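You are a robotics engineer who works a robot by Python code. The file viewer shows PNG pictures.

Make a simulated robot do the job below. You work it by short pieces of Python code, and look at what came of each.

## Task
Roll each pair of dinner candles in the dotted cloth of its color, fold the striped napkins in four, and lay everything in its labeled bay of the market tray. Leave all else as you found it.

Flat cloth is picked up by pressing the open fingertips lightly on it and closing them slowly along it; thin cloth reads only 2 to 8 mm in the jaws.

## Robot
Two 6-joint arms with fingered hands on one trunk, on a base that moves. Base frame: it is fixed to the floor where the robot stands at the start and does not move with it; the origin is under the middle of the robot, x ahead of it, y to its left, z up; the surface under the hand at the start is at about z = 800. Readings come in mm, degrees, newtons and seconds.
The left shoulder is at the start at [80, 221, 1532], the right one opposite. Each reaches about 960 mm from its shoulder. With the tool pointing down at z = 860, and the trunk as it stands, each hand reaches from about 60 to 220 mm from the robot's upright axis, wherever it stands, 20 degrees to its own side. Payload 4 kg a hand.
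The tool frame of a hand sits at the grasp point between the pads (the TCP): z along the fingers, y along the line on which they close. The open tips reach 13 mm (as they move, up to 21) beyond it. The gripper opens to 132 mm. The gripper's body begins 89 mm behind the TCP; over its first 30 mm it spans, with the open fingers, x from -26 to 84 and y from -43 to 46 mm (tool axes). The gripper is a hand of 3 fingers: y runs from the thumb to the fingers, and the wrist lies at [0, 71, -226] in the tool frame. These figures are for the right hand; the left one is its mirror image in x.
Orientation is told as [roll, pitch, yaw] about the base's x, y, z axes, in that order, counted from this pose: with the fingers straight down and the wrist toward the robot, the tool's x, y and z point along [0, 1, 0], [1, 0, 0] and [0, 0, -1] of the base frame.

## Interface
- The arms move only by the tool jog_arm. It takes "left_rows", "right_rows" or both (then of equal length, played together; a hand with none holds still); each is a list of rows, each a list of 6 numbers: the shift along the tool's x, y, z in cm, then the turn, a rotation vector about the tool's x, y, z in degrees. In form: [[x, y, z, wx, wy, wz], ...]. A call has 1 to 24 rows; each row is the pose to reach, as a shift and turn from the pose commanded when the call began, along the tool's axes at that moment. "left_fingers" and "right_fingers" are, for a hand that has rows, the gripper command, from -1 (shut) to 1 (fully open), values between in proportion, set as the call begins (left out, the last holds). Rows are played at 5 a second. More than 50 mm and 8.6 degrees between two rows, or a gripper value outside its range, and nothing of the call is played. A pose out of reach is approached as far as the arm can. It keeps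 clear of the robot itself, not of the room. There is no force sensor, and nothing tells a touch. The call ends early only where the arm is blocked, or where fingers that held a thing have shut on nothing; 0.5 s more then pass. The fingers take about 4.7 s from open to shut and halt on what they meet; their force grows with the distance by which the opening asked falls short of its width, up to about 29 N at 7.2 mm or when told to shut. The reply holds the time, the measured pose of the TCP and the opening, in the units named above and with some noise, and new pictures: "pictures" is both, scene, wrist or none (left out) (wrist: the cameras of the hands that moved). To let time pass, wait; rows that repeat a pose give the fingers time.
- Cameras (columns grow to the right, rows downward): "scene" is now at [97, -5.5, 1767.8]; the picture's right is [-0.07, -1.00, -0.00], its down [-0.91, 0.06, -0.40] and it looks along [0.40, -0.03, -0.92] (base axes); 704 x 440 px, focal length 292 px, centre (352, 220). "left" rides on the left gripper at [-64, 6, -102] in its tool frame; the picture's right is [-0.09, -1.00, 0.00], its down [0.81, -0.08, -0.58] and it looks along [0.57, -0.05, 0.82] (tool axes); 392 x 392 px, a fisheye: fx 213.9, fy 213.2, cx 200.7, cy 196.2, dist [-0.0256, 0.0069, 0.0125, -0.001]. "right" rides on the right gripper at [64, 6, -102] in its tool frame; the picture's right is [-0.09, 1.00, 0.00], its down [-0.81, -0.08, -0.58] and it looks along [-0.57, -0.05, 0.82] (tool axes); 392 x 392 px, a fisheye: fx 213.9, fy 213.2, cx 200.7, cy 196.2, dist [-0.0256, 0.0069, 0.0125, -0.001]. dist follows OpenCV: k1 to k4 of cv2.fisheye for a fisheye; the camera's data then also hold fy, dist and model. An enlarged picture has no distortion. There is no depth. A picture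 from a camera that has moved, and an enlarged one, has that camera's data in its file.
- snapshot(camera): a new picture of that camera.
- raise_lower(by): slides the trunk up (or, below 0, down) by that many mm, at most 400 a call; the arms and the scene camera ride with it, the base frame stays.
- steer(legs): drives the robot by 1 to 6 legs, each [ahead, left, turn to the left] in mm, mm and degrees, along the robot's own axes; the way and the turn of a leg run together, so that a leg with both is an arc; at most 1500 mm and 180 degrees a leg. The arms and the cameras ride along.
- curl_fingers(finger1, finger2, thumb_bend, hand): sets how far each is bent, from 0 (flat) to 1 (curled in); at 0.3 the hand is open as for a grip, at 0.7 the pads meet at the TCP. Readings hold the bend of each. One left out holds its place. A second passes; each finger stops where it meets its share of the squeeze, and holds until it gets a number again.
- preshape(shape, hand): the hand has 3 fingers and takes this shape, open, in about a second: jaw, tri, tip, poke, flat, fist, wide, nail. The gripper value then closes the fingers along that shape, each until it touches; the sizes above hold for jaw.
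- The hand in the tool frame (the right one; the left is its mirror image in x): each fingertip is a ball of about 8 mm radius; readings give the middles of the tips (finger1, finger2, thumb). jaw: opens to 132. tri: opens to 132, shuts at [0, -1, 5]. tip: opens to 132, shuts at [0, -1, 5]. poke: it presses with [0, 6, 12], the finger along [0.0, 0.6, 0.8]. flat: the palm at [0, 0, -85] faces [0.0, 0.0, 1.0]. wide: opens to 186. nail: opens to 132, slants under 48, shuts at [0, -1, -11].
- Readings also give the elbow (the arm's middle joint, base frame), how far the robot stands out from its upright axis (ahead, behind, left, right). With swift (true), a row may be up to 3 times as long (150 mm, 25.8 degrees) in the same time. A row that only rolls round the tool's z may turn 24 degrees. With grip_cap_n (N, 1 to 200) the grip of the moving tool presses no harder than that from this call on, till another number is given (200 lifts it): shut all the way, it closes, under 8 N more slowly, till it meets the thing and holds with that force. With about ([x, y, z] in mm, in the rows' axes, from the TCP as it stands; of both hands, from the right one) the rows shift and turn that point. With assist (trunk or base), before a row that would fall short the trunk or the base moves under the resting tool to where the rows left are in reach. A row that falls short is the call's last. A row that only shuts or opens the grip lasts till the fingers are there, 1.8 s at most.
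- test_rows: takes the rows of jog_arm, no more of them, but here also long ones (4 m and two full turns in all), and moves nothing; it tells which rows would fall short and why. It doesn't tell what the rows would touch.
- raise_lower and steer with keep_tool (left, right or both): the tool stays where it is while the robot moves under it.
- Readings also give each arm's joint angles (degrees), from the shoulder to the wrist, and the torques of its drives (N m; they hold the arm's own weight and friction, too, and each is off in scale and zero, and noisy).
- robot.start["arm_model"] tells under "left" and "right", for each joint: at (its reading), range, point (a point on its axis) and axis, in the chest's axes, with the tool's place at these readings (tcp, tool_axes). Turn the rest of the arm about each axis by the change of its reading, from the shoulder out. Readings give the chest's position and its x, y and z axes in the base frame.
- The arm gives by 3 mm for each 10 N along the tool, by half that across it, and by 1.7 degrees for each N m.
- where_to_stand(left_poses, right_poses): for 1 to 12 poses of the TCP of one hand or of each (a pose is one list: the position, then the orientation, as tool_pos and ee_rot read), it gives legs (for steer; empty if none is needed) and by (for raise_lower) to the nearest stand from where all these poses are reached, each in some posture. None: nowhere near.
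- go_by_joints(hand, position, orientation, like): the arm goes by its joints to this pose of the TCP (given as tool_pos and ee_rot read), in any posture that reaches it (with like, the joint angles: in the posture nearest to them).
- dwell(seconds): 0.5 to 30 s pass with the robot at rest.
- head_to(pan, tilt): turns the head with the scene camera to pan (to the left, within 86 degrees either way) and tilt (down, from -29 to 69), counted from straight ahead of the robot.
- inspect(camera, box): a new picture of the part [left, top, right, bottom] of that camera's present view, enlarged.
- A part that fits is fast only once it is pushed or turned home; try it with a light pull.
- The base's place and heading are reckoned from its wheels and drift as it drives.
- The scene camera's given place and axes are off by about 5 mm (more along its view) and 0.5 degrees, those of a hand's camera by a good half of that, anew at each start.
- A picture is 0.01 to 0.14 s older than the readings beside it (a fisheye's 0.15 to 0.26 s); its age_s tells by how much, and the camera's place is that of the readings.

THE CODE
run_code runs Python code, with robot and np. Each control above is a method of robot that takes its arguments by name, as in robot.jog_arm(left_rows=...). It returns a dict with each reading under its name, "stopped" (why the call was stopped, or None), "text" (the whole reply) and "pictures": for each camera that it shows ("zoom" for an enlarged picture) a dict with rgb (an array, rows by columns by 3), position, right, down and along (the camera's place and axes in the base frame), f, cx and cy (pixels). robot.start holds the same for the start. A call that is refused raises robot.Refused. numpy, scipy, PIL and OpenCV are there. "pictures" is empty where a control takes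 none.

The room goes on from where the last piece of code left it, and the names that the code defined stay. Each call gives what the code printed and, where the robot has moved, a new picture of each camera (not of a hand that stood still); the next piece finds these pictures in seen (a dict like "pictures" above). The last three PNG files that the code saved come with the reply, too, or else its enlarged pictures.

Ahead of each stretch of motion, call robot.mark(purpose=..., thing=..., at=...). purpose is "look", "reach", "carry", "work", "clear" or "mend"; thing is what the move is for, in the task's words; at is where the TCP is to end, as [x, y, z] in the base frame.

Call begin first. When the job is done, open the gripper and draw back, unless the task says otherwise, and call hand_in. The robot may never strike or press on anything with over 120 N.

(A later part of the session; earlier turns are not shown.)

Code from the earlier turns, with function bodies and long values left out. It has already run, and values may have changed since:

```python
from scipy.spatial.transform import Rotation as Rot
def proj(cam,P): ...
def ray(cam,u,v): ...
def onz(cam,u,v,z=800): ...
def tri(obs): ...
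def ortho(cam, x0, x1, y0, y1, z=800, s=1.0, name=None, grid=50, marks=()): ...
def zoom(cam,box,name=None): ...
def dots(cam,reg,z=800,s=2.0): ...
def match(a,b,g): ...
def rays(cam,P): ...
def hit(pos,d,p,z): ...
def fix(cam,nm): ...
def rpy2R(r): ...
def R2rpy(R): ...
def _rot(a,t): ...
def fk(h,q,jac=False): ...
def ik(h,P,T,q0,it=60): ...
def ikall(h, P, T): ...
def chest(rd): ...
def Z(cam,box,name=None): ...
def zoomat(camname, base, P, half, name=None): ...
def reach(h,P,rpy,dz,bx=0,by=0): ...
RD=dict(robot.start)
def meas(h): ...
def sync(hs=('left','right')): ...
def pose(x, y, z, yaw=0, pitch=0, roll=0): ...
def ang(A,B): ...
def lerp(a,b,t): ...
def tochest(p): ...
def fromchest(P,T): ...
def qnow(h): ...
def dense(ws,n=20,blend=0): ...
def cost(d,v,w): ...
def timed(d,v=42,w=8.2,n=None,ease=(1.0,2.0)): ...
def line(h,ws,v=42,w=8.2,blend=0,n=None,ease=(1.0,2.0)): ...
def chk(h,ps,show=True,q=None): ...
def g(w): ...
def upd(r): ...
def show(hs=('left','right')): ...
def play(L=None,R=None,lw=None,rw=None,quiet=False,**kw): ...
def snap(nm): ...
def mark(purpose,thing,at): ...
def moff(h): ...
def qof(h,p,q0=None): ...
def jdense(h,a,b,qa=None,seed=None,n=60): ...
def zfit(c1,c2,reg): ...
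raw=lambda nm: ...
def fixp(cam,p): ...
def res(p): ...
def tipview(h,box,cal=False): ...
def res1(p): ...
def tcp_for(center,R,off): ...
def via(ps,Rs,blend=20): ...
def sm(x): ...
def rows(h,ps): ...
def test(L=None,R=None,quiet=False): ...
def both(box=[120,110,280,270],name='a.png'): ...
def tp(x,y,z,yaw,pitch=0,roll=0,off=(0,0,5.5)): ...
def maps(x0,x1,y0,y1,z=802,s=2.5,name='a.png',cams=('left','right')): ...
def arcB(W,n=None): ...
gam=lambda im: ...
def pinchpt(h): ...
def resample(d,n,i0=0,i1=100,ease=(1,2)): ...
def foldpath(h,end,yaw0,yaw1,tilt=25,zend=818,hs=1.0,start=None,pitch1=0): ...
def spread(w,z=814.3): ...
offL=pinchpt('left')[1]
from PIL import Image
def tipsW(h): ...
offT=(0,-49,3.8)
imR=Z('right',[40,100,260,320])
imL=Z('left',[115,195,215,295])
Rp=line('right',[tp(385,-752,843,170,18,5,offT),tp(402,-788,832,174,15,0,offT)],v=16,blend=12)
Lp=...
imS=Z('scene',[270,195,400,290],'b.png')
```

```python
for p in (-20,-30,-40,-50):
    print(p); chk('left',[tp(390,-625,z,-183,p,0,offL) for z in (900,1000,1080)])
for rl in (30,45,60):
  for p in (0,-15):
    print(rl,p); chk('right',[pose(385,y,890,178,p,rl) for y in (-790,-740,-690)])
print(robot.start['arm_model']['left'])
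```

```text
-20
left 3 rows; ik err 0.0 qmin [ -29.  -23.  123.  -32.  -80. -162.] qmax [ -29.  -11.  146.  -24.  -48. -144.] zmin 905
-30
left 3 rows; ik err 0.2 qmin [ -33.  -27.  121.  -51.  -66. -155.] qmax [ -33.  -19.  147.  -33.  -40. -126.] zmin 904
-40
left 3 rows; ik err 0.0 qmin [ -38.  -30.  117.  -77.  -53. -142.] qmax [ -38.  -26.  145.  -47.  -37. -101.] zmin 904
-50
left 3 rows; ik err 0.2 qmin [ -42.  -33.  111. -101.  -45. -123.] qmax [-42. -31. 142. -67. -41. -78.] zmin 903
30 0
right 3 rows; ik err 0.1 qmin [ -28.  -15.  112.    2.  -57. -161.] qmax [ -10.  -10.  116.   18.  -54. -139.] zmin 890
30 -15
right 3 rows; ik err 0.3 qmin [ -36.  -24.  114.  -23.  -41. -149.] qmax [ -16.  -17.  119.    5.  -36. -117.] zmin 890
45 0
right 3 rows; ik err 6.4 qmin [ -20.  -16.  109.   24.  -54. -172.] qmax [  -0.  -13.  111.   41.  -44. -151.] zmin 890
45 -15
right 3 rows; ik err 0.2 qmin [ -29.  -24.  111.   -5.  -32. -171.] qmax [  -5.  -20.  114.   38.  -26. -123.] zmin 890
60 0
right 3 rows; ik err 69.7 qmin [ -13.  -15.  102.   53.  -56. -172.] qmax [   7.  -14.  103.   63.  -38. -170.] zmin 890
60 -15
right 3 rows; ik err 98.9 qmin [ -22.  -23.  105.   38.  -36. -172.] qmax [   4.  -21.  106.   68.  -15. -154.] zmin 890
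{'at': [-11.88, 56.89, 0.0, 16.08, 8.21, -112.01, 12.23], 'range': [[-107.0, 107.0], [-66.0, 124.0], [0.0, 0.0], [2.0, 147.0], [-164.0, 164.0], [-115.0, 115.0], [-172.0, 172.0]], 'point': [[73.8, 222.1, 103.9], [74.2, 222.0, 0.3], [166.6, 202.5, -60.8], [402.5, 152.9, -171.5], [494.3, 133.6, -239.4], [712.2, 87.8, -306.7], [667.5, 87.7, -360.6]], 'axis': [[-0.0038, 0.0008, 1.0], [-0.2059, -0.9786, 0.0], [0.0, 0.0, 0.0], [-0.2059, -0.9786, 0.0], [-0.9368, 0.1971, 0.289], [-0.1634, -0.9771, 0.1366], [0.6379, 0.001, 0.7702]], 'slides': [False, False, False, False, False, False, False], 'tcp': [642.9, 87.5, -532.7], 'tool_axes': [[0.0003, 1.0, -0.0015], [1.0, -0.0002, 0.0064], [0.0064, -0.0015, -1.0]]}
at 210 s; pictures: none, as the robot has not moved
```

```python
Lp=line('left',[tp(385,-615,920,-183,-20,0,offL),tp(440,-625,1045,-183,-22,0,offL)],v=24,blend=30)
Rp=line('right',[pose(420,-815,885,176,-10,35)],n=len(Lp))
chk('left',Lp); chk('right',Rp); test(L=Lp,R=Rp,quiet=True)
mark('mend','green napkin',Lp[-1][0])
play(L=Lp,R=Rp,rw=70)
imS=Z('scene',[250,150,410,290],'b.png')
a=snap('left'); b=snap('right')
Image.fromarray(np.hstack([a['rgb'],b['rgb']])).resize((1568,784),Image.LANCZOS).save('a.png')
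```

```text
left 12 rows; ik err 0.0 qmin [ -29.  -30.  118.  -40.  -69. -162.] qmax [ -25.   -9.  137.  -22.  -38. -134.] zmin 849
right 12 rows; ik err 0.2 qmin [ -28.  -16.  107.  -14.  -80. -165.] qmax [  -4.   -5.  114.   24.  -44. -146.] zmin 850
left [437.6, -626.7, 1050.3] [-1.2, 22.0, 176.6] w 0.0 err [-0.5 -1.7  0.7] tips [[-11.7, 6.3, 4.7], [12.1, 5.7, 5.2], [-0.2, -5.8, 3.9]] q [ -25.   -9.  137.  -22.  -69. -162.] tq [0.34, 6.53, 0.91, 6.05, -0.15, 0.72, -0.15]
right [418.8, -816.6, 885.1] [-35.7, 5.9, 171.0] w 69.5 err [-1.2 -1.6  0.1] tips [[12.3, 42.7, 4.4], [-11.8, 43.1, 5.3], [-0.1, -43.8, 3.4]] q [  -4.  -17.  113.   24.  -44. -165.] tq [0.88, 5.46, -0.19, 5.6, 0.45, 0.89, 0.18]
t 213.2 chest [-39.2, -726.5, 1431.3] stopped None
at 214 s; pictures: scene, right, left, b.png, a.png
```

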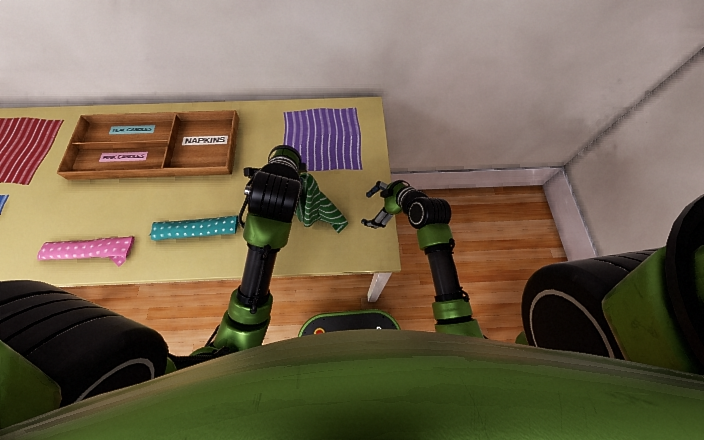

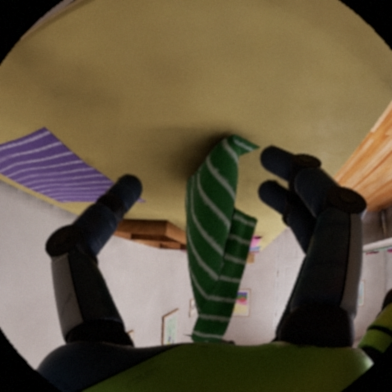

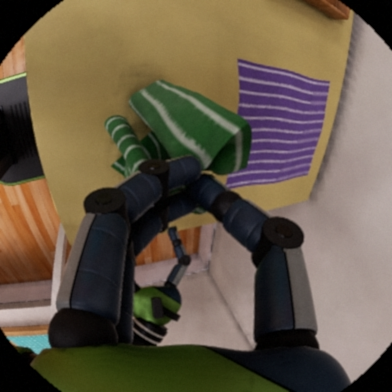

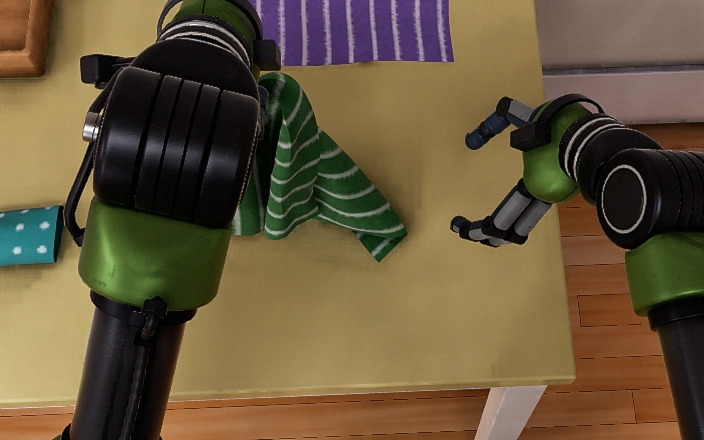

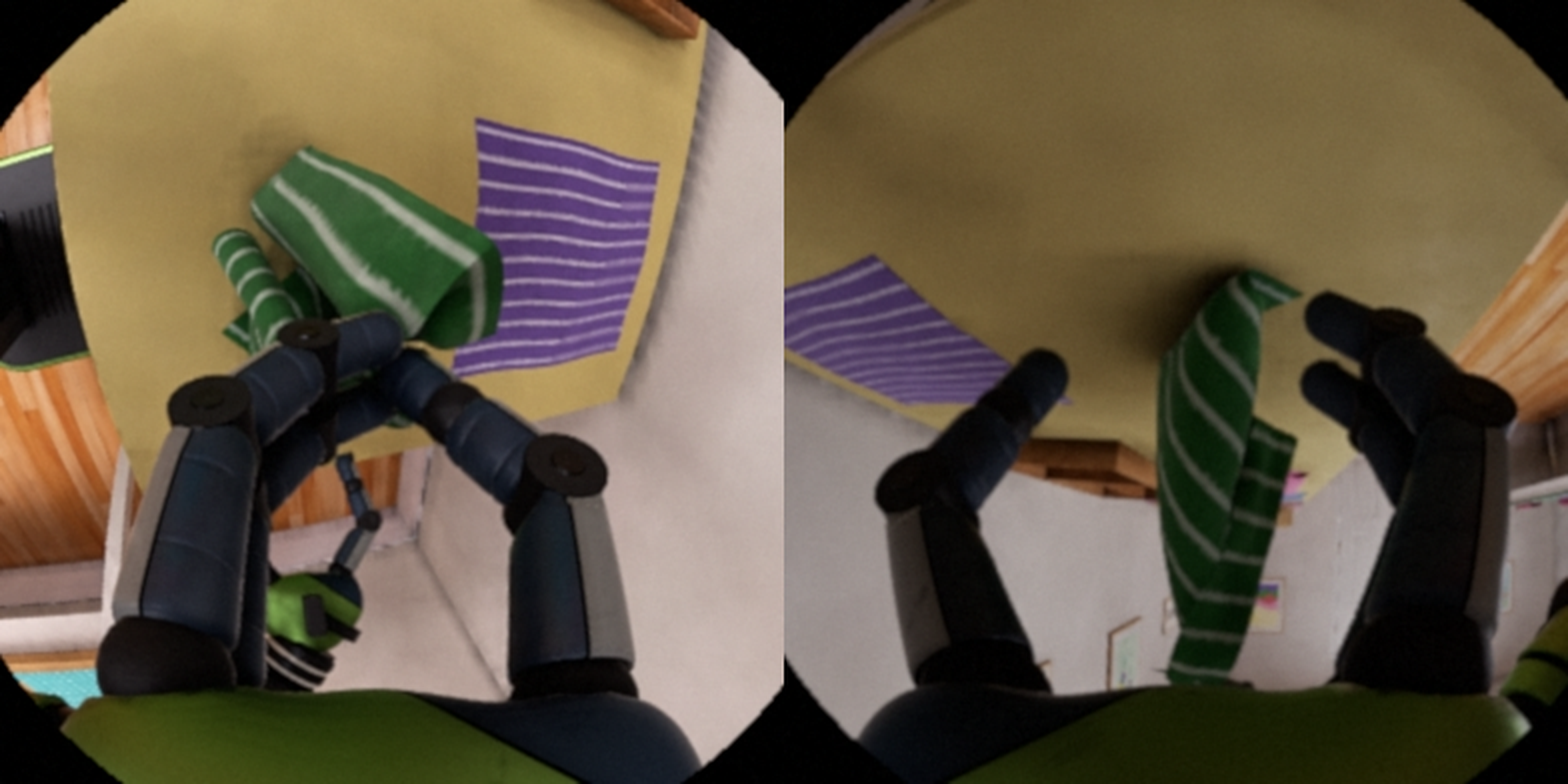

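```python
imS=Z('scene',[285,160,365,245]); imR=Z('right',[150,115,300,345]); imL=Z('left',[90,90,220,220])
Image.fromarray(imS['rgb']).resize((1408,880),Image.LANCZOS).save('a.png')
Image.fromarray(imR['rgb']).resize((980,980),Image.LANCZOS).save('b.png')
Image.fromarray(imL['rgb']).resize((784,784),Image.LANCZOS).save('c.png')
```

```text
at 215 s; pictures: a.png, b.png, c.png
```

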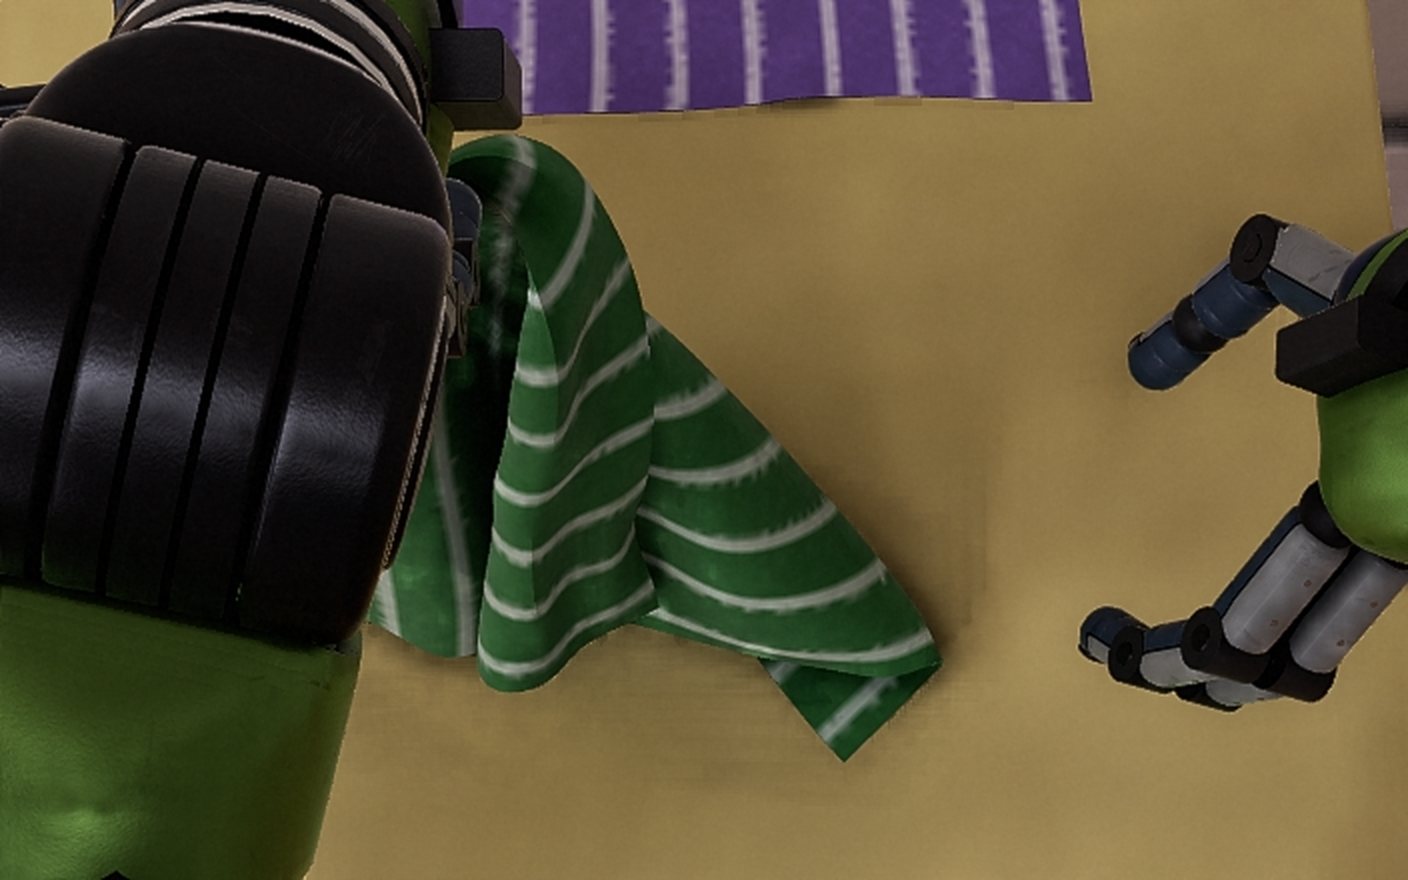

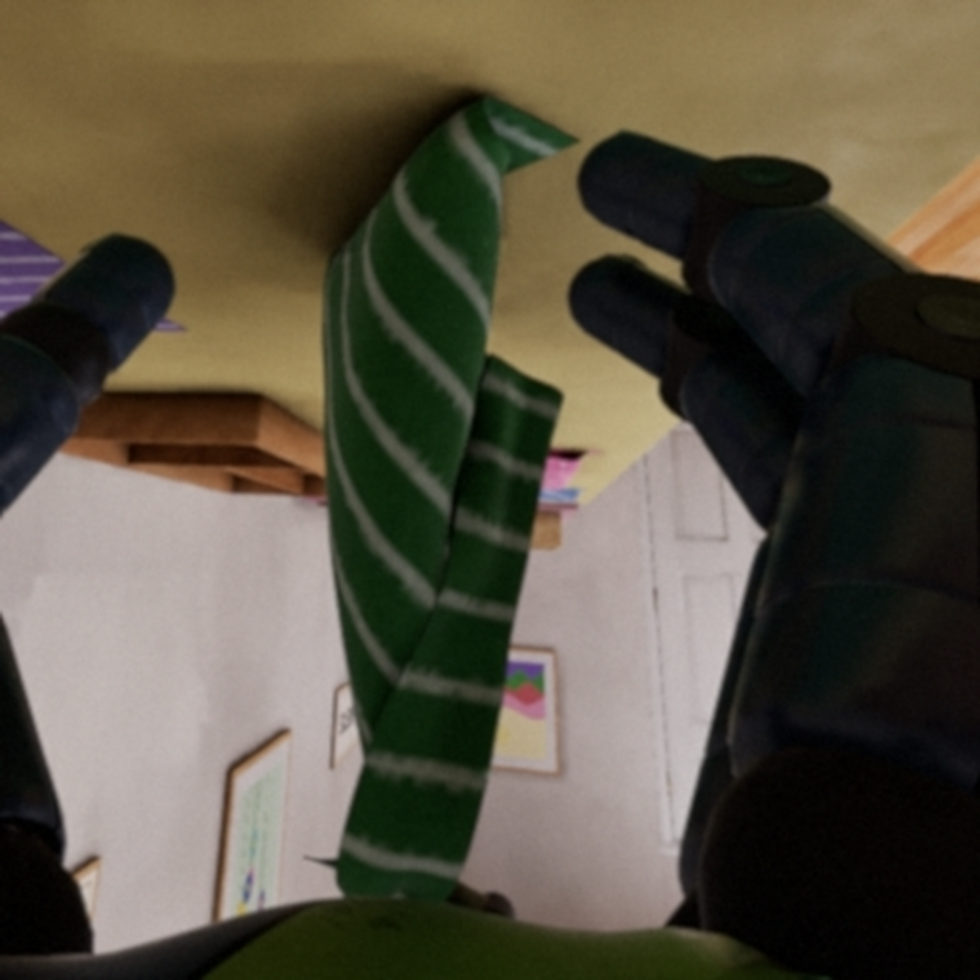

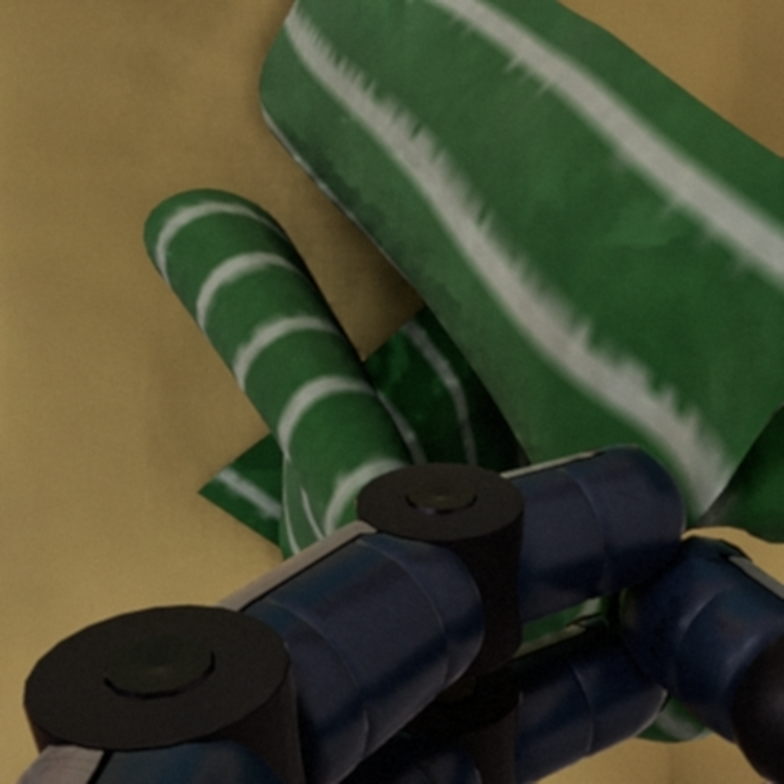

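```python
S=lambda u,v:(imS,u/2,v/2); Rr=lambda u,v:(imR,u/2.5,v/2.5); Ll=lambda u,v:(imL,u/2,v/2)
print('near-right corner',tri([S(845,760),Rr(578,140),Ll(198,492)]))
print('fold pt',tri([S(940,660),Rr(487,97)]))
print('tube bottom',tri([S(505,690),Rr(562,392),Ll(160,205)]))
print('far corner',tri([S(657,607),Rr(487,355)]))
for k,(a,b) in {11:((652,585),(484,380)),10:((638,550),(470,447)),9:((642,490),(455,515)),8:((650,420),(438,597)),7:((648,343),(402,678)),6:((628,265),(365,765)),5:((590,185),(345,840))}.items(): print('edge',k,tri([S(*a),Rr(*b)]))
for k,(a,b) in {11:((512,672),(558,410)),10:((510,612),(543,470)),9:((510,558),(530,542)),8:((515,500),(515,612)),7:((525,440),(503,695))}.items(): print('apex',k,tri([S(*a),Rr(*b)]))
print('main s10',tri([S(885,572),Rr(402,178)]),'s9',tri([S(833,505),Rr(370,218)]))
print([onz(imS,370/2,622/2,z).round() for z in (803,820,840)])
```

```text
near-right corner (array([ 378.97, -720.57,  801.48]), [0.7499596444670934, 0.5248103653551234, 0.27629005766443815])
fold pt (array([ 405.92, -752.21,  805.74]), [0.7555755285787595, 0.7555755285787866])
tube bottom (array([ 386.91, -623.54,  859.55]), [2.6980564479483236, 2.242909412044409, 3.5404854825642227])
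far corner (array([ 410.71, -670.25,  857.04]), [1.545265388227718, 1.5452653882278522])
edge 11 (array([ 412.55, -669.95,  866.67]), [0.7398060499934762, 0.7398060499935153])
edge 10 (array([ 415.59, -668.35,  889.73]), [2.964455043181009, 2.964455043181221])
edge 9 (array([ 421.09, -672.33,  913.86]), [1.8887020443075393, 1.888702044307562])
edge 8 (array([ 426.89, -677.46,  940.55]), [0.45984024846030674, 0.45984024846024646])
edge 7 (array([ 437.18, -679.85,  964.58]), [0.668139609498735, 0.6681396094986135])
edge 6 (array([ 447.4 , -677.91,  989.32]), [1.5369030221427966, 1.5369030221431064])
edge 5 (array([ 455.67, -670.89, 1012.58]), [0.03427928650925577, 0.034279286509328176])
apex 11 (array([ 386.94, -629.51,  869.63]), [0.10705656944830766, 0.10705656944825706])
apex 10 (array([ 393.9 , -632.68,  894.27]), [0.40061944435702357, 0.40061944435716])
apex 9 (array([ 398.58, -636.53,  921.14]), [0.41772961267426534, 0.41772961267424913])
apex 8 (array([ 404.01, -641.45,  945.47]), [0.6462339140469319, 0.6462339140468973])
apex 7 (array([ 408.  , -647.8 ,  971.52]), [0.7464275940894393, 0.7464275940892652])
main s10 (array([ 431.59, -737.37,  820.43]), [0.47956037660313716, 0.47956037660315975]) s9 (array([ 448.07, -723.15,  827.53]), [3.214692941567241, 3.2146929415673777])
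[array([ 436., -578.,  803.]), array([ 428., -581.,  820.]), array([ 419., -584.,  840.])]
at 215 s; pictures: none, as the robot has not moved
```

```python
Lp=line('left',[tp(408,-705,1048,-183,-22,0,offL)],v=18)
chk('left',Lp)
mark('mend','green napkin',Lp[-1][0])
play(L=Lp)
import time; time.sleep(1)
imS=Z('scene',[295,170,385,260]); imR=Z('right',[120,90,320,345]); imL=Z('left',[80,80,230,230])
Image.fromarray(imS['rgb']).resize((1408,880),Image.LANCZOS).save('a.png')
Image.fromarray(imR['rgb']).resize((980,980),Image.LANCZOS).save('b.png')
Image.fromarray(imL['rgb']).resize((784,784),Image.LANCZOS).save('c.png')
```

```text
left 7 rows; ik err 0.3 qmin [ -42.   -9.  134.  -36.  -76. -161.] qmax [ -26.   -6.  137.  -23.  -70. -150.] zmin 1050
left [406.1, -706.5, 1053.0] [-1.3, 22.0, 176.6] w 0.0 err [ 0.  -1.5  0.4] tips [[-11.7, 6.3, 4.7], [12.1, 5.7, 5.2], [-0.2, -5.8, 3.9]] q [ -42.   -6.  134.  -36.  -76. -150.] tq [0.37, 6.63, 1.36, 6.16, -0.53, 0.64, -0.01]
t 216.8 chest [-39.1, -726.8, 1431.3] stopped None
at 218 s; pictures: scene, left, a.png, b.png, c.png
```

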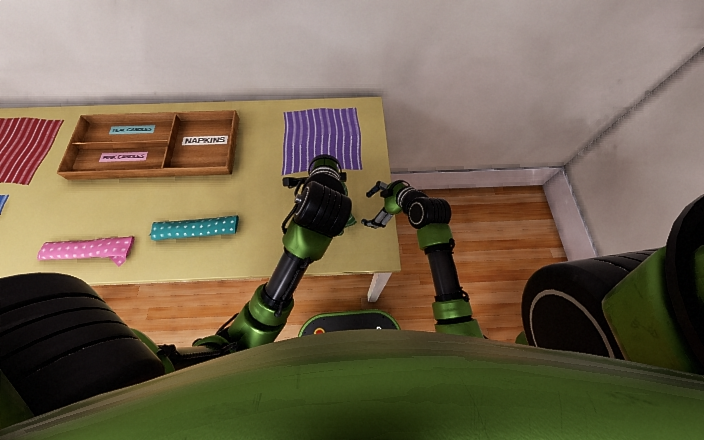

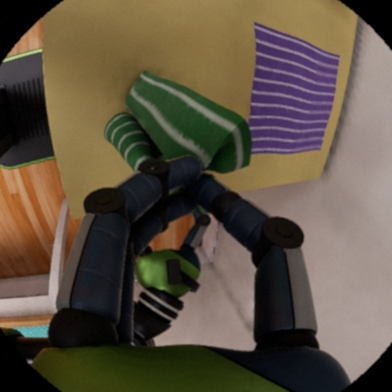

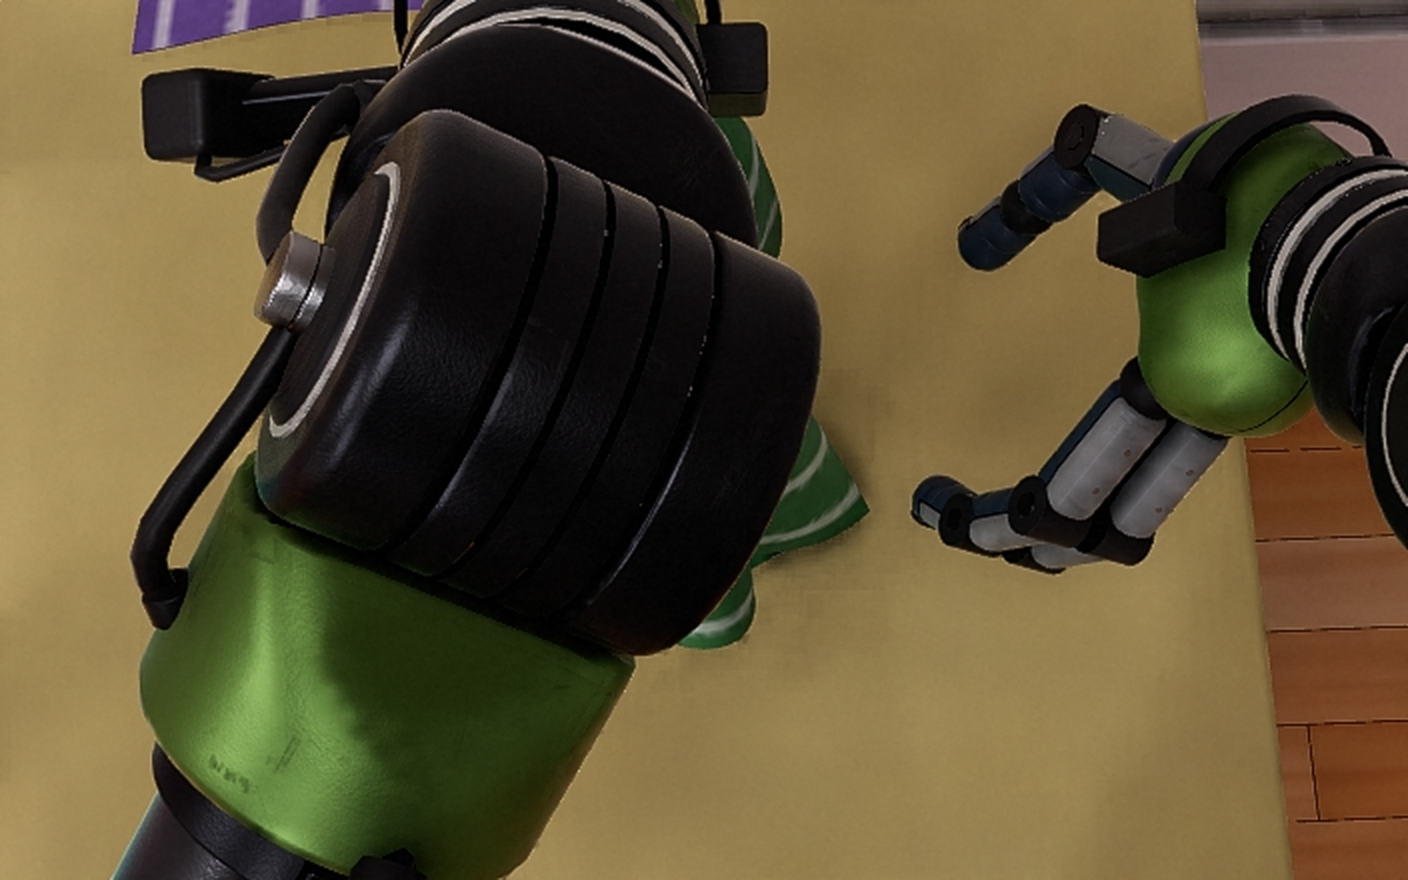

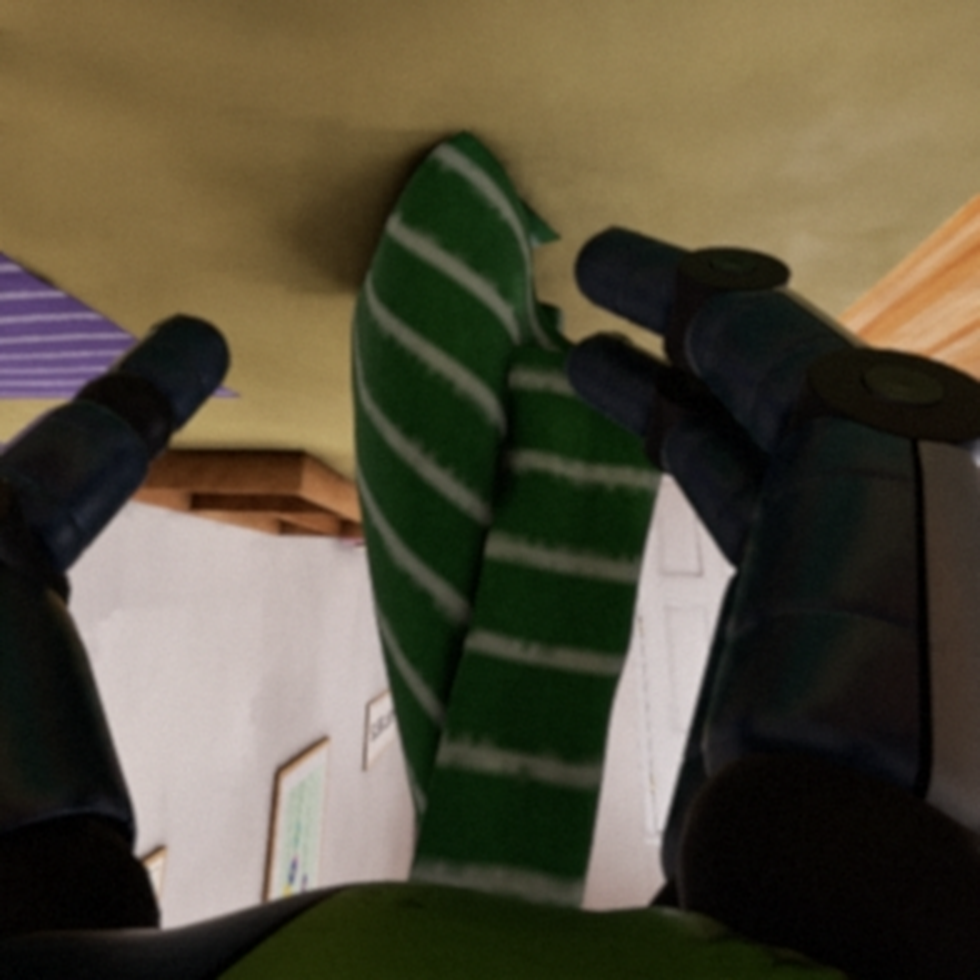

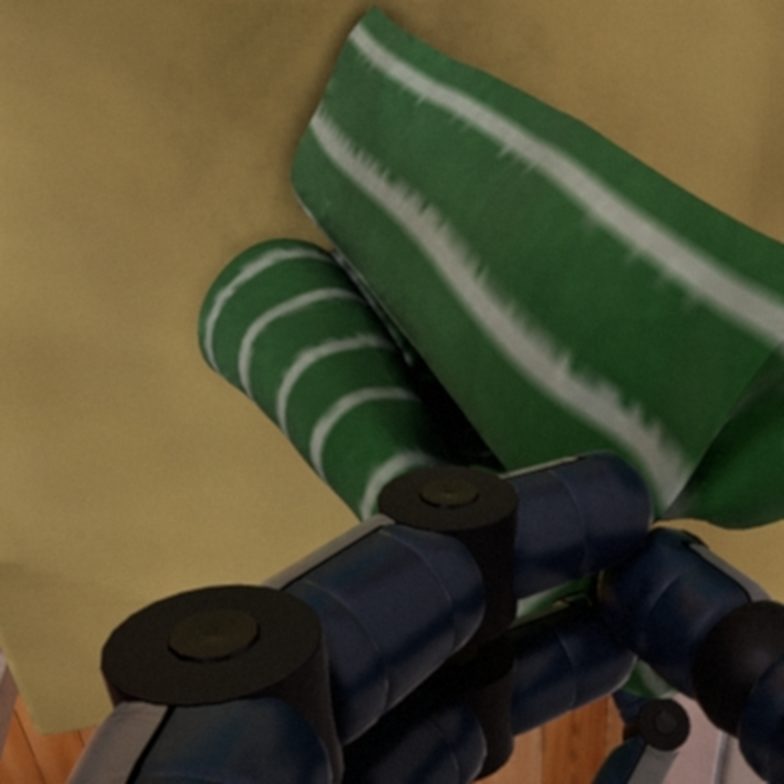

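```python
print('tube apex s11',tri([S(712,636),Ll(207,335)]))
print('apex s10',tri([Rr(655,478),Ll(245,365)]),'s9',tri([Rr(636,572),Ll(281,410)]),'s8',tri([Rr(620,665),Ll(316,455)]))
print('ridge foot',tri([S(868,510),Rr(465,132)]))
def tl(P,yaw,ang,dr,off=(0,0,0)):
    d=np.array([np.cos(np.radians(dr)),np.sin(np.radians(dr)),0]); ax=np.cross([0,0,-1],d)
    R_=Rot.from_rotvec(ax*np.radians(ang)).as_matrix()@pose(0,0,0,yaw)[1]
    return (np.array(P,float)-R_@np.array(off,float),R_)
print(tl([0,0,0],140,40,50)[1].round(2))
for ang in (35,45,55):
    chk('right',[tl([x,y,z],140,ang,50) for x,y,z in [(335,-790,915),(378,-740,880)]])
chk('left',[tp(408,-705,1060,-140,-22,0,offL)])
```

```text
tube apex s11 (array([ 351.19, -726.68,  854.89]), [1.2046994324520646, 1.2046994324518856])
apex s10 (array([ 359.71, -723.06,  892.64]), [0.5301915068028944, 0.5301915068028186]) s9 (array([ 366.98, -725.39,  920.92]), [0.01040000049728618, 0.010400000497276699]) s8 (array([ 372.87, -727.02,  946.19]), [0.32866069084483596, 0.3286606908448418])
ridge foot (array([ 411.58, -781.2 ,  802.45]), [0.482313053133636, 0.48231305313352396])
[[-0.49 -0.77  0.41]
 [-0.59  0.64  0.49]
 [-0.64  0.   -0.77]]
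right 2 rows; ik err 0.1 qmin [-38. -30. 116. -37. -60. -87.] qmax [-33. -19. 128. -34. -60. -82.] zmin 880
right 2 rows; ik err 0.2 qmin [-36. -34. 115. -41. -48. -78.] qmax [-30. -24. 127. -36. -45. -71.] zmin 880
right 2 rows; ik err 0.0 qmin [-34. -38. 112. -50. -35. -66.] qmax [-27. -27. 123. -42. -30. -56.] zmin 880
left 1 rows; ik err 0.1 qmin [ -46.    2.  129.  -57. -101. -116.] qmax [ -46.    2.  129.  -57. -101. -116.] zmin 1065
at 218 s; pictures: none, as the robot has not moved
```

```python
Lp=line('left',[tp(408,-700,1058,-142,-22,0,offL)],n=8)
Rp=line('right',[tl([362,-778,925],138,45,48)],n=8)
chk('left',Lp); chk('right',Rp); test(L=Lp,R=Rp,quiet=True)
mark('mend','green napkin',Rp[-1][0])
play(L=Lp,R=Rp)
time.sleep(1)
imS=Z('scene',[295,170,385,260]); imR=Z('right',[100,90,320,345]); imL=Z('left',[60,80,260,280])
Image.fromarray(imS['rgb']).resize((1408,880),Image.LANCZOS).save('a.png')
Image.fromarray(imR['rgb']).resize((980,980),Image.LANCZOS).save('b.png')
Image.fromarray(imL['rgb']).resize((784,784),Image.LANCZOS).save('c.png')
```

```text
Traceback (most recent call last):
  File "code103", line 2, in <module>
    Lp=line('left',[tp(408,-700,1058,-142,-22,0,offL)],n=8)
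  File "code10", line 47, in line
    def line(h,ws,v=42,w=8.2,blend=0,n=None,ease=(1.0,2.0)): return timed(dense([CMD[h]]+list(ws),blend=blend),v,w,n,ease)
                                                                          ~~~~~^^^^^^^^^^^^^^^^^^^^^^^^^^^^^^^
  File "code10", line 29, in dense
    m=max(2,int(max(np.linalg.norm(b[0]-a[0])/2,ang(a[1],b[1])/1)))
                                                ~~~^^^^^^^^^^^
TypeError: 'int' object is not callable
at 218 s; pictures: none, as the robot has not moved
```

```python
def ang(A,B): return float(np.degrees(np.linalg.norm(Rot.from_matrix(A.T@B).as_rotvec())))
def tl(P,yaw,an,dr,off=(0,0,0)):
    d=np.array([np.cos(np.radians(dr)),np.sin(np.radians(dr)),0]); ax=np.cross([0,0,-1],d)
    R_=Rot.from_rotvec(ax*np.radians(an)).as_matrix()@pose(0,0,0,yaw)[1]
    return (np.array(P,float)-R_@np.array(off,float),R_)
Lp=line('left',[tp(408,-700,1058,-142,-22,0,offL)],n=9)
Rp=line('right',[tl([362,-778,925],138,45,48)],n=9)
chk('left',Lp); chk('right',Rp); test(L=Lp,R=Rp,quiet=True)
mark('mend','green napkin',Rp[-1][0])
play(L=Lp,R=Rp)
time.sleep(1)
imS=Z('scene',[295,170,385,260]); imR=Z('right',[100,90,320,345]); imL=Z('left',[60,80,260,280])
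Image.fromarray(imS['rgb']).resize((1408,880),Image.LANCZOS).save('a.png')
Image.fromarray(imR['rgb']).resize((980,980),Image.LANCZOS).save('b.png')
Image.fromarray(imL['rgb']).resize((784,784),Image.LANCZOS).save('c.png')
```

```text
left 9 rows; ik err 0.3 qmin [ -46.   -6.  130.  -56.  -99. -147.] qmax [ -42.    1.  134.  -38.  -78. -117.] zmin 1053
right 9 rows; ik err 0.0 qmin [ -31.  -29.  114.  -36.  -50. -161.] qmax [ -5. -18. 126.  21. -39. -78.] zmin 888
left [405.7, -702.2, 1063.0] [13.9, 17.2, -139.8] w 0.0 err [-0.4 -2.2  0.4] tips [[-11.7, 6.3, 4.7], [12.0, 5.2, 4.5], [-0.6, -3.8, 4.3]] q [ -46.    1.  130.  -56.  -99. -117.] tq [0.71, 8.02, 0.53, 6.32, -0.63, 0.56, 0.16]
right [361.2, -779.5, 925.3] [-45.0, 0.0, 137.9] w 69.5 err [-0.8 -1.5  0.3] tips [[12.3, 42.7, 4.4], [-11.8, 43.1, 5.3], [-0.1, -43.8, 3.4]] q [-32. -30. 126. -37. -50. -78.] tq [0.56, 1.49, -0.38, 5.74, -0.59, 0.6, 0.29]
t 220.7 chest [-39.4, -727.0, 1431.3] stopped None
at 222 s; pictures: scene, right, left, a.png, b.png, c.png
```

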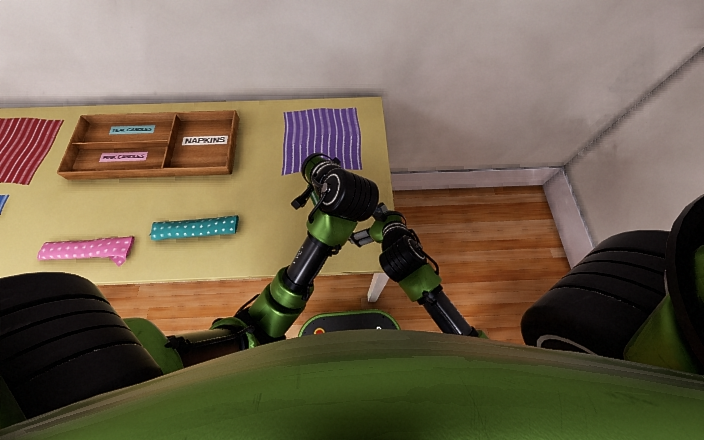

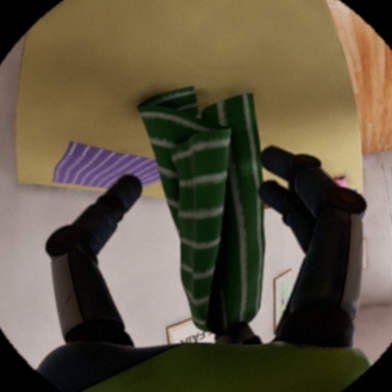

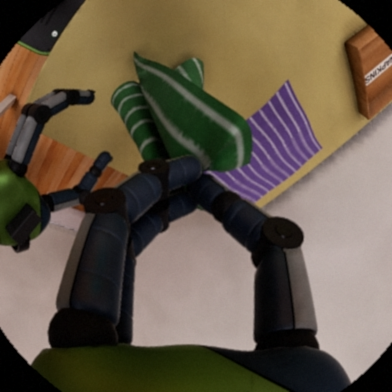

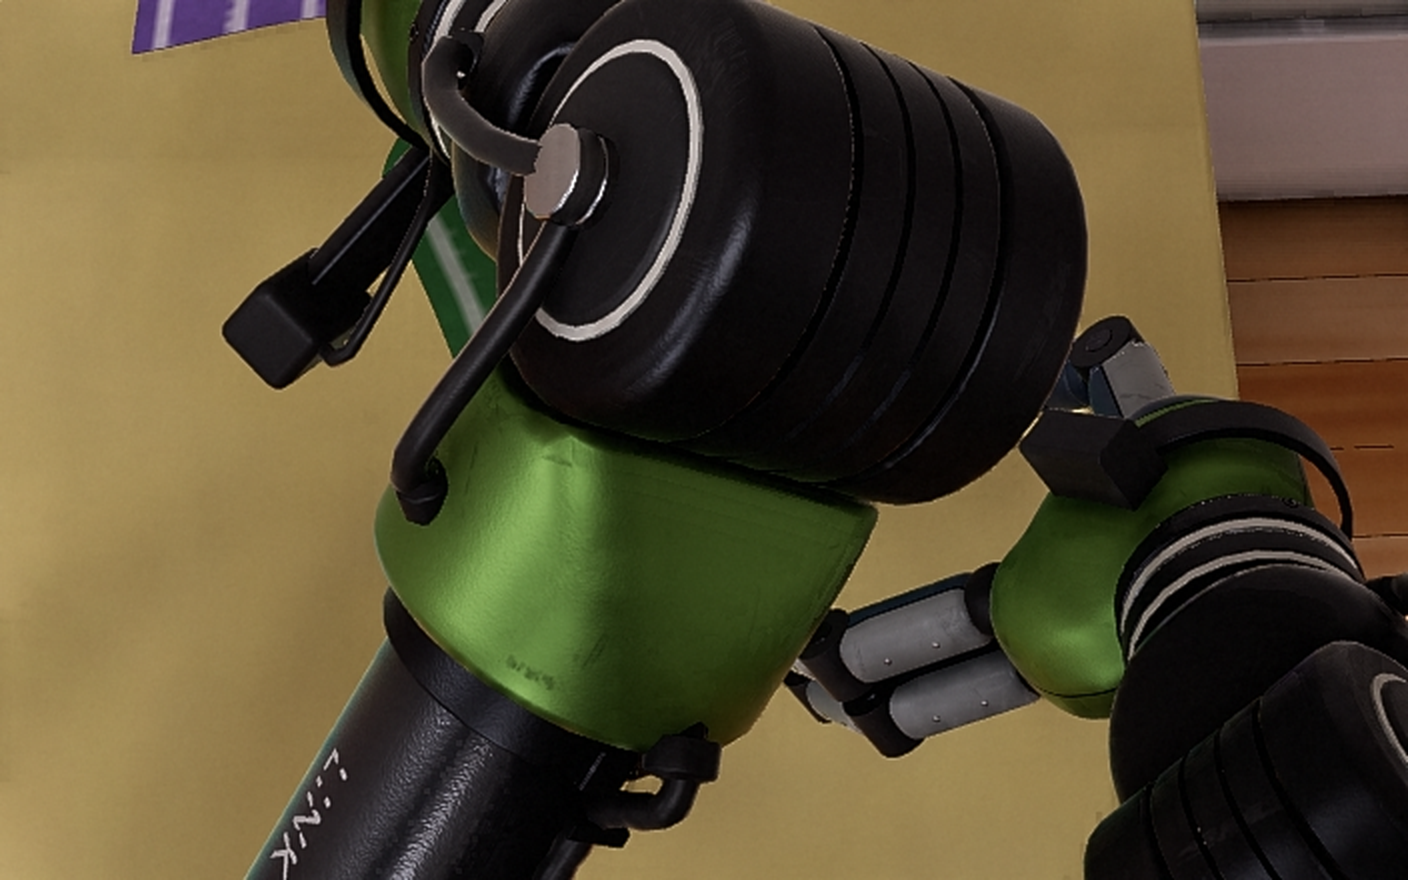

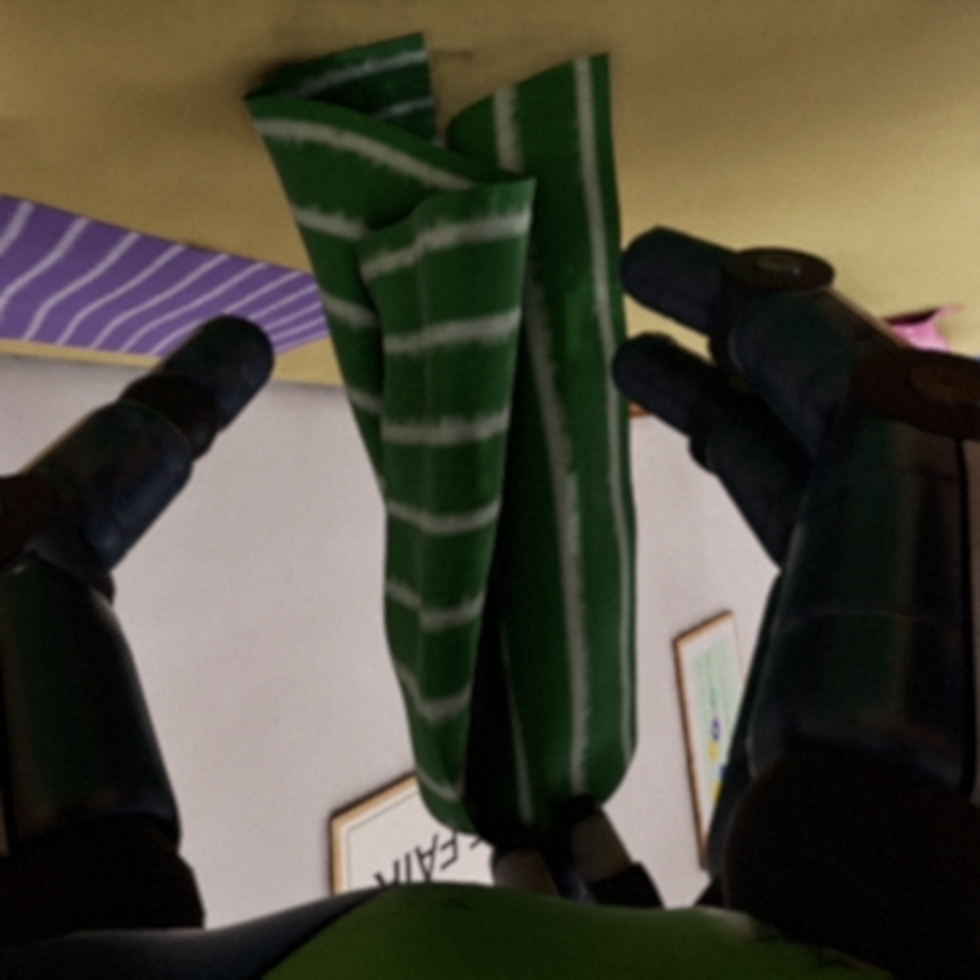

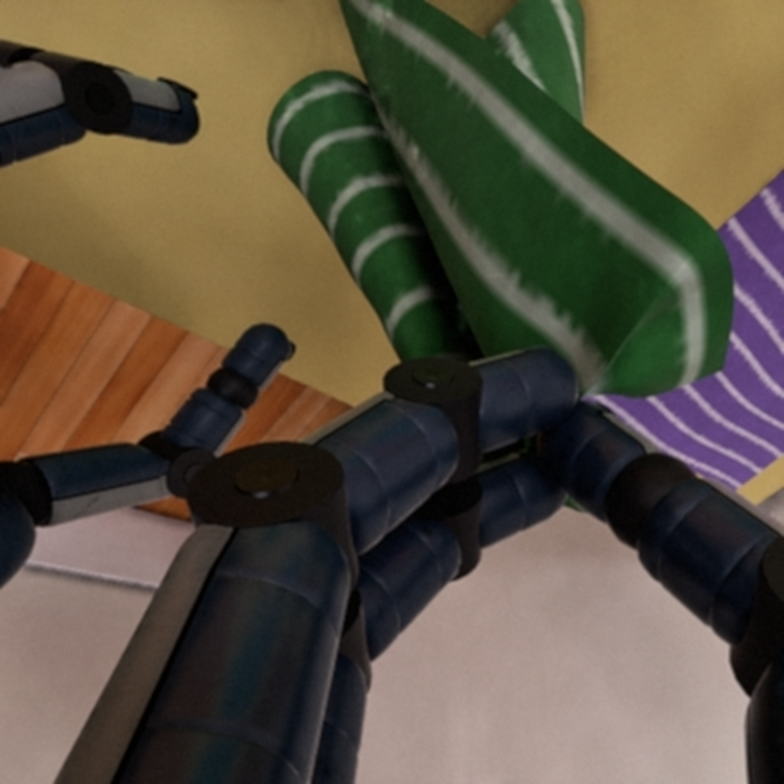

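```python
for k,(a_,b_) in {11:((528,218),(276,140)),10:((518,320),(305,185)),9:((508,425),(332,228)),8:((498,510),(358,275))}.items(): print('apex',k,tri([Rr(*a_),Ll(*b_)]))
for k,(a_,b_) in {11:((470,230),(276,140)),10:((460,330),(305,185))}.items(): print('apex mid',k,tri([Rr(*a_),Ll(*b_)]))
print('edge11',[onz(imR,362/2.5,272/2.5,z).round() for z in (860,870,880)])
print('edge10',[onz(imR,385/2.5,345/2.5,z).round() for z in (885,895,905)])
print('corner NL',[onz(imR,607/2.5,55/2.5,z).round() for z in (805,815,830)])
print(tipsW('right'), imR['position'])
```

```text
apex 11 (array([ 367.36, -745.09,  887.68]), [3.996414082745959, 3.9964140827459222])
apex 10 (array([ 376.15, -742.58,  912.28]), [4.8145523833771895, 4.8145523833773325])
apex 9 (array([ 383.84, -739.42,  938.27]), [3.9774045884155163, 3.9774045884156535])
apex 8 (array([ 390.81, -737.88,  960.45]), [4.003096961530756, 4.00309696153075])
apex mid 11 (array([ 373.92, -749.89,  886.17]), [3.1724002331020222, 3.172400233102199])
apex mid 10 (array([ 382.76, -748.05,  910.53]), [2.3618307577065227, 2.361830757706398])
edge11 [array([ 474., -712.,  860.]), array([ 453., -728.,  870.]), array([ 431., -745.,  880.])]
edge10 [array([ 491., -688.,  885.]), array([ 459., -714.,  895.]), array([ 427., -740.,  905.])]
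corner NL [array([ 369., -680.,  805.]), array([ 363., -692.,  815.]), array([ 354., -711.,  830.])]
[[ 325.8 -755.   913.5]
 [ 337.3 -741.6  929.9]
 [ 395.4 -807.   923. ]] [ 279.25 -860.85  951.84]
at 222 s; pictures: none, as the robot has not moved
```

```python
a=tl([392,-741,897],134,45,46,(0,0,5))
Rp=line('right',[a],n=7)
chk('right',Rp)
mark('mend','green napkin',a[0])
play(R=Rp,rw=50)
imR=Z('right',[100,90,320,345]); imL=Z('left',[60,60,260,260])
Image.fromarray(np.hstack([imL['rgb'],imR['rgb']])).resize((1568,784),Image.LANCZOS).save('b.png')
```

```text
right 7 rows; ik err 0.2 qmin [-37. -29. 117. -41. -55. -77.] qmax [-32. -22. 125. -37. -51. -69.] zmin 901
right [388.6, -745.5, 900.9] [-45.0, -1.1, 134.5] w 50.1 err [-0.9 -2.   0.4] tips [[11.9, 32.8, 6.2], [-11.9, 33.4, 4.5], [-0.6, -33.7, 3.6]] q [-37. -23. 118. -42. -55. -68.] tq [0.63, 3.42, -0.4, 5.55, -0.56, 0.45, 0.15]
t 223.9 chest [-39.2, -726.8, 1431.3] stopped None
at 224 s; pictures: scene, right, b.png
```

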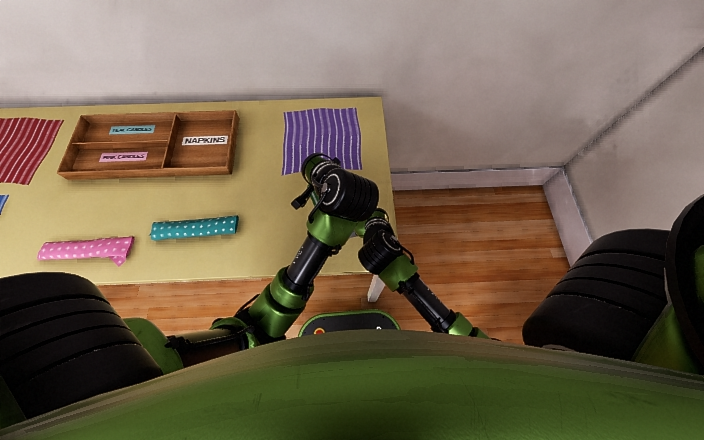

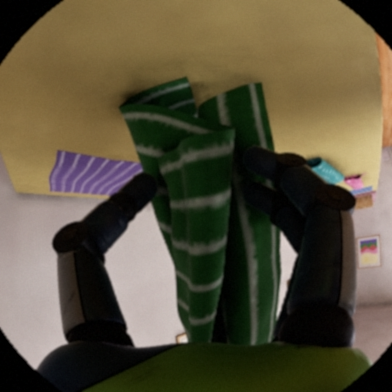

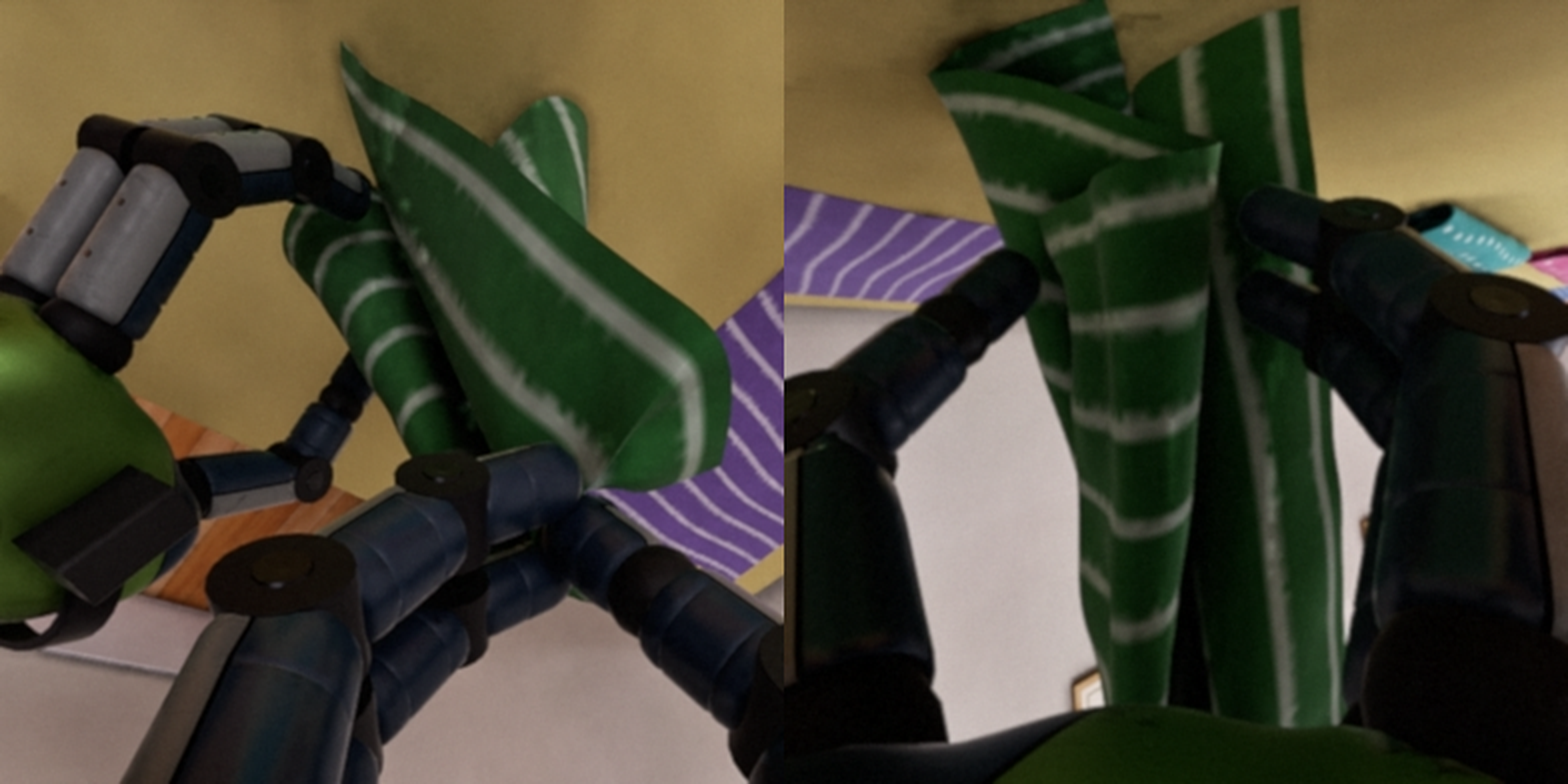

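```python
a=tl([393,-738,897],134,45,46,(0,0,5))
play(R=line('right',[a],n=3)+[a]*8,rw=0,grip_cap_n=15)
print(RD['left_fingertips'])
imR=Z('right',[100,90,320,345]); imL=Z('left',[60,60,260,260])
Image.fromarray(np.hstack([imL['rgb'],imR['rgb']])).resize((1568,784),Image.LANCZOS).save('b.png')
```

```text
right [389.8, -742.1, 901.0] [-45.0, -1.1, 134.6] w 0.0 err [-0.7 -1.6  0.5] tips [[11.8, 7.4, 7.4], [-11.3, 8.1, 6.7], [-0.1, -5.3, 5.7]] q [-37. -22. 117. -42. -55. -68.] tq [0.72, 3.46, -0.19, 5.65, -0.62, 0.62, 0.23]
t 226.6 chest [-39.2, -726.9, 1431.3] stopped None
[[-11.7, 6.3, 4.7], [12.0, 5.2, 4.5], [-0.6, -3.8, 4.3]]
at 227 s; pictures: scene, right, b.png
```

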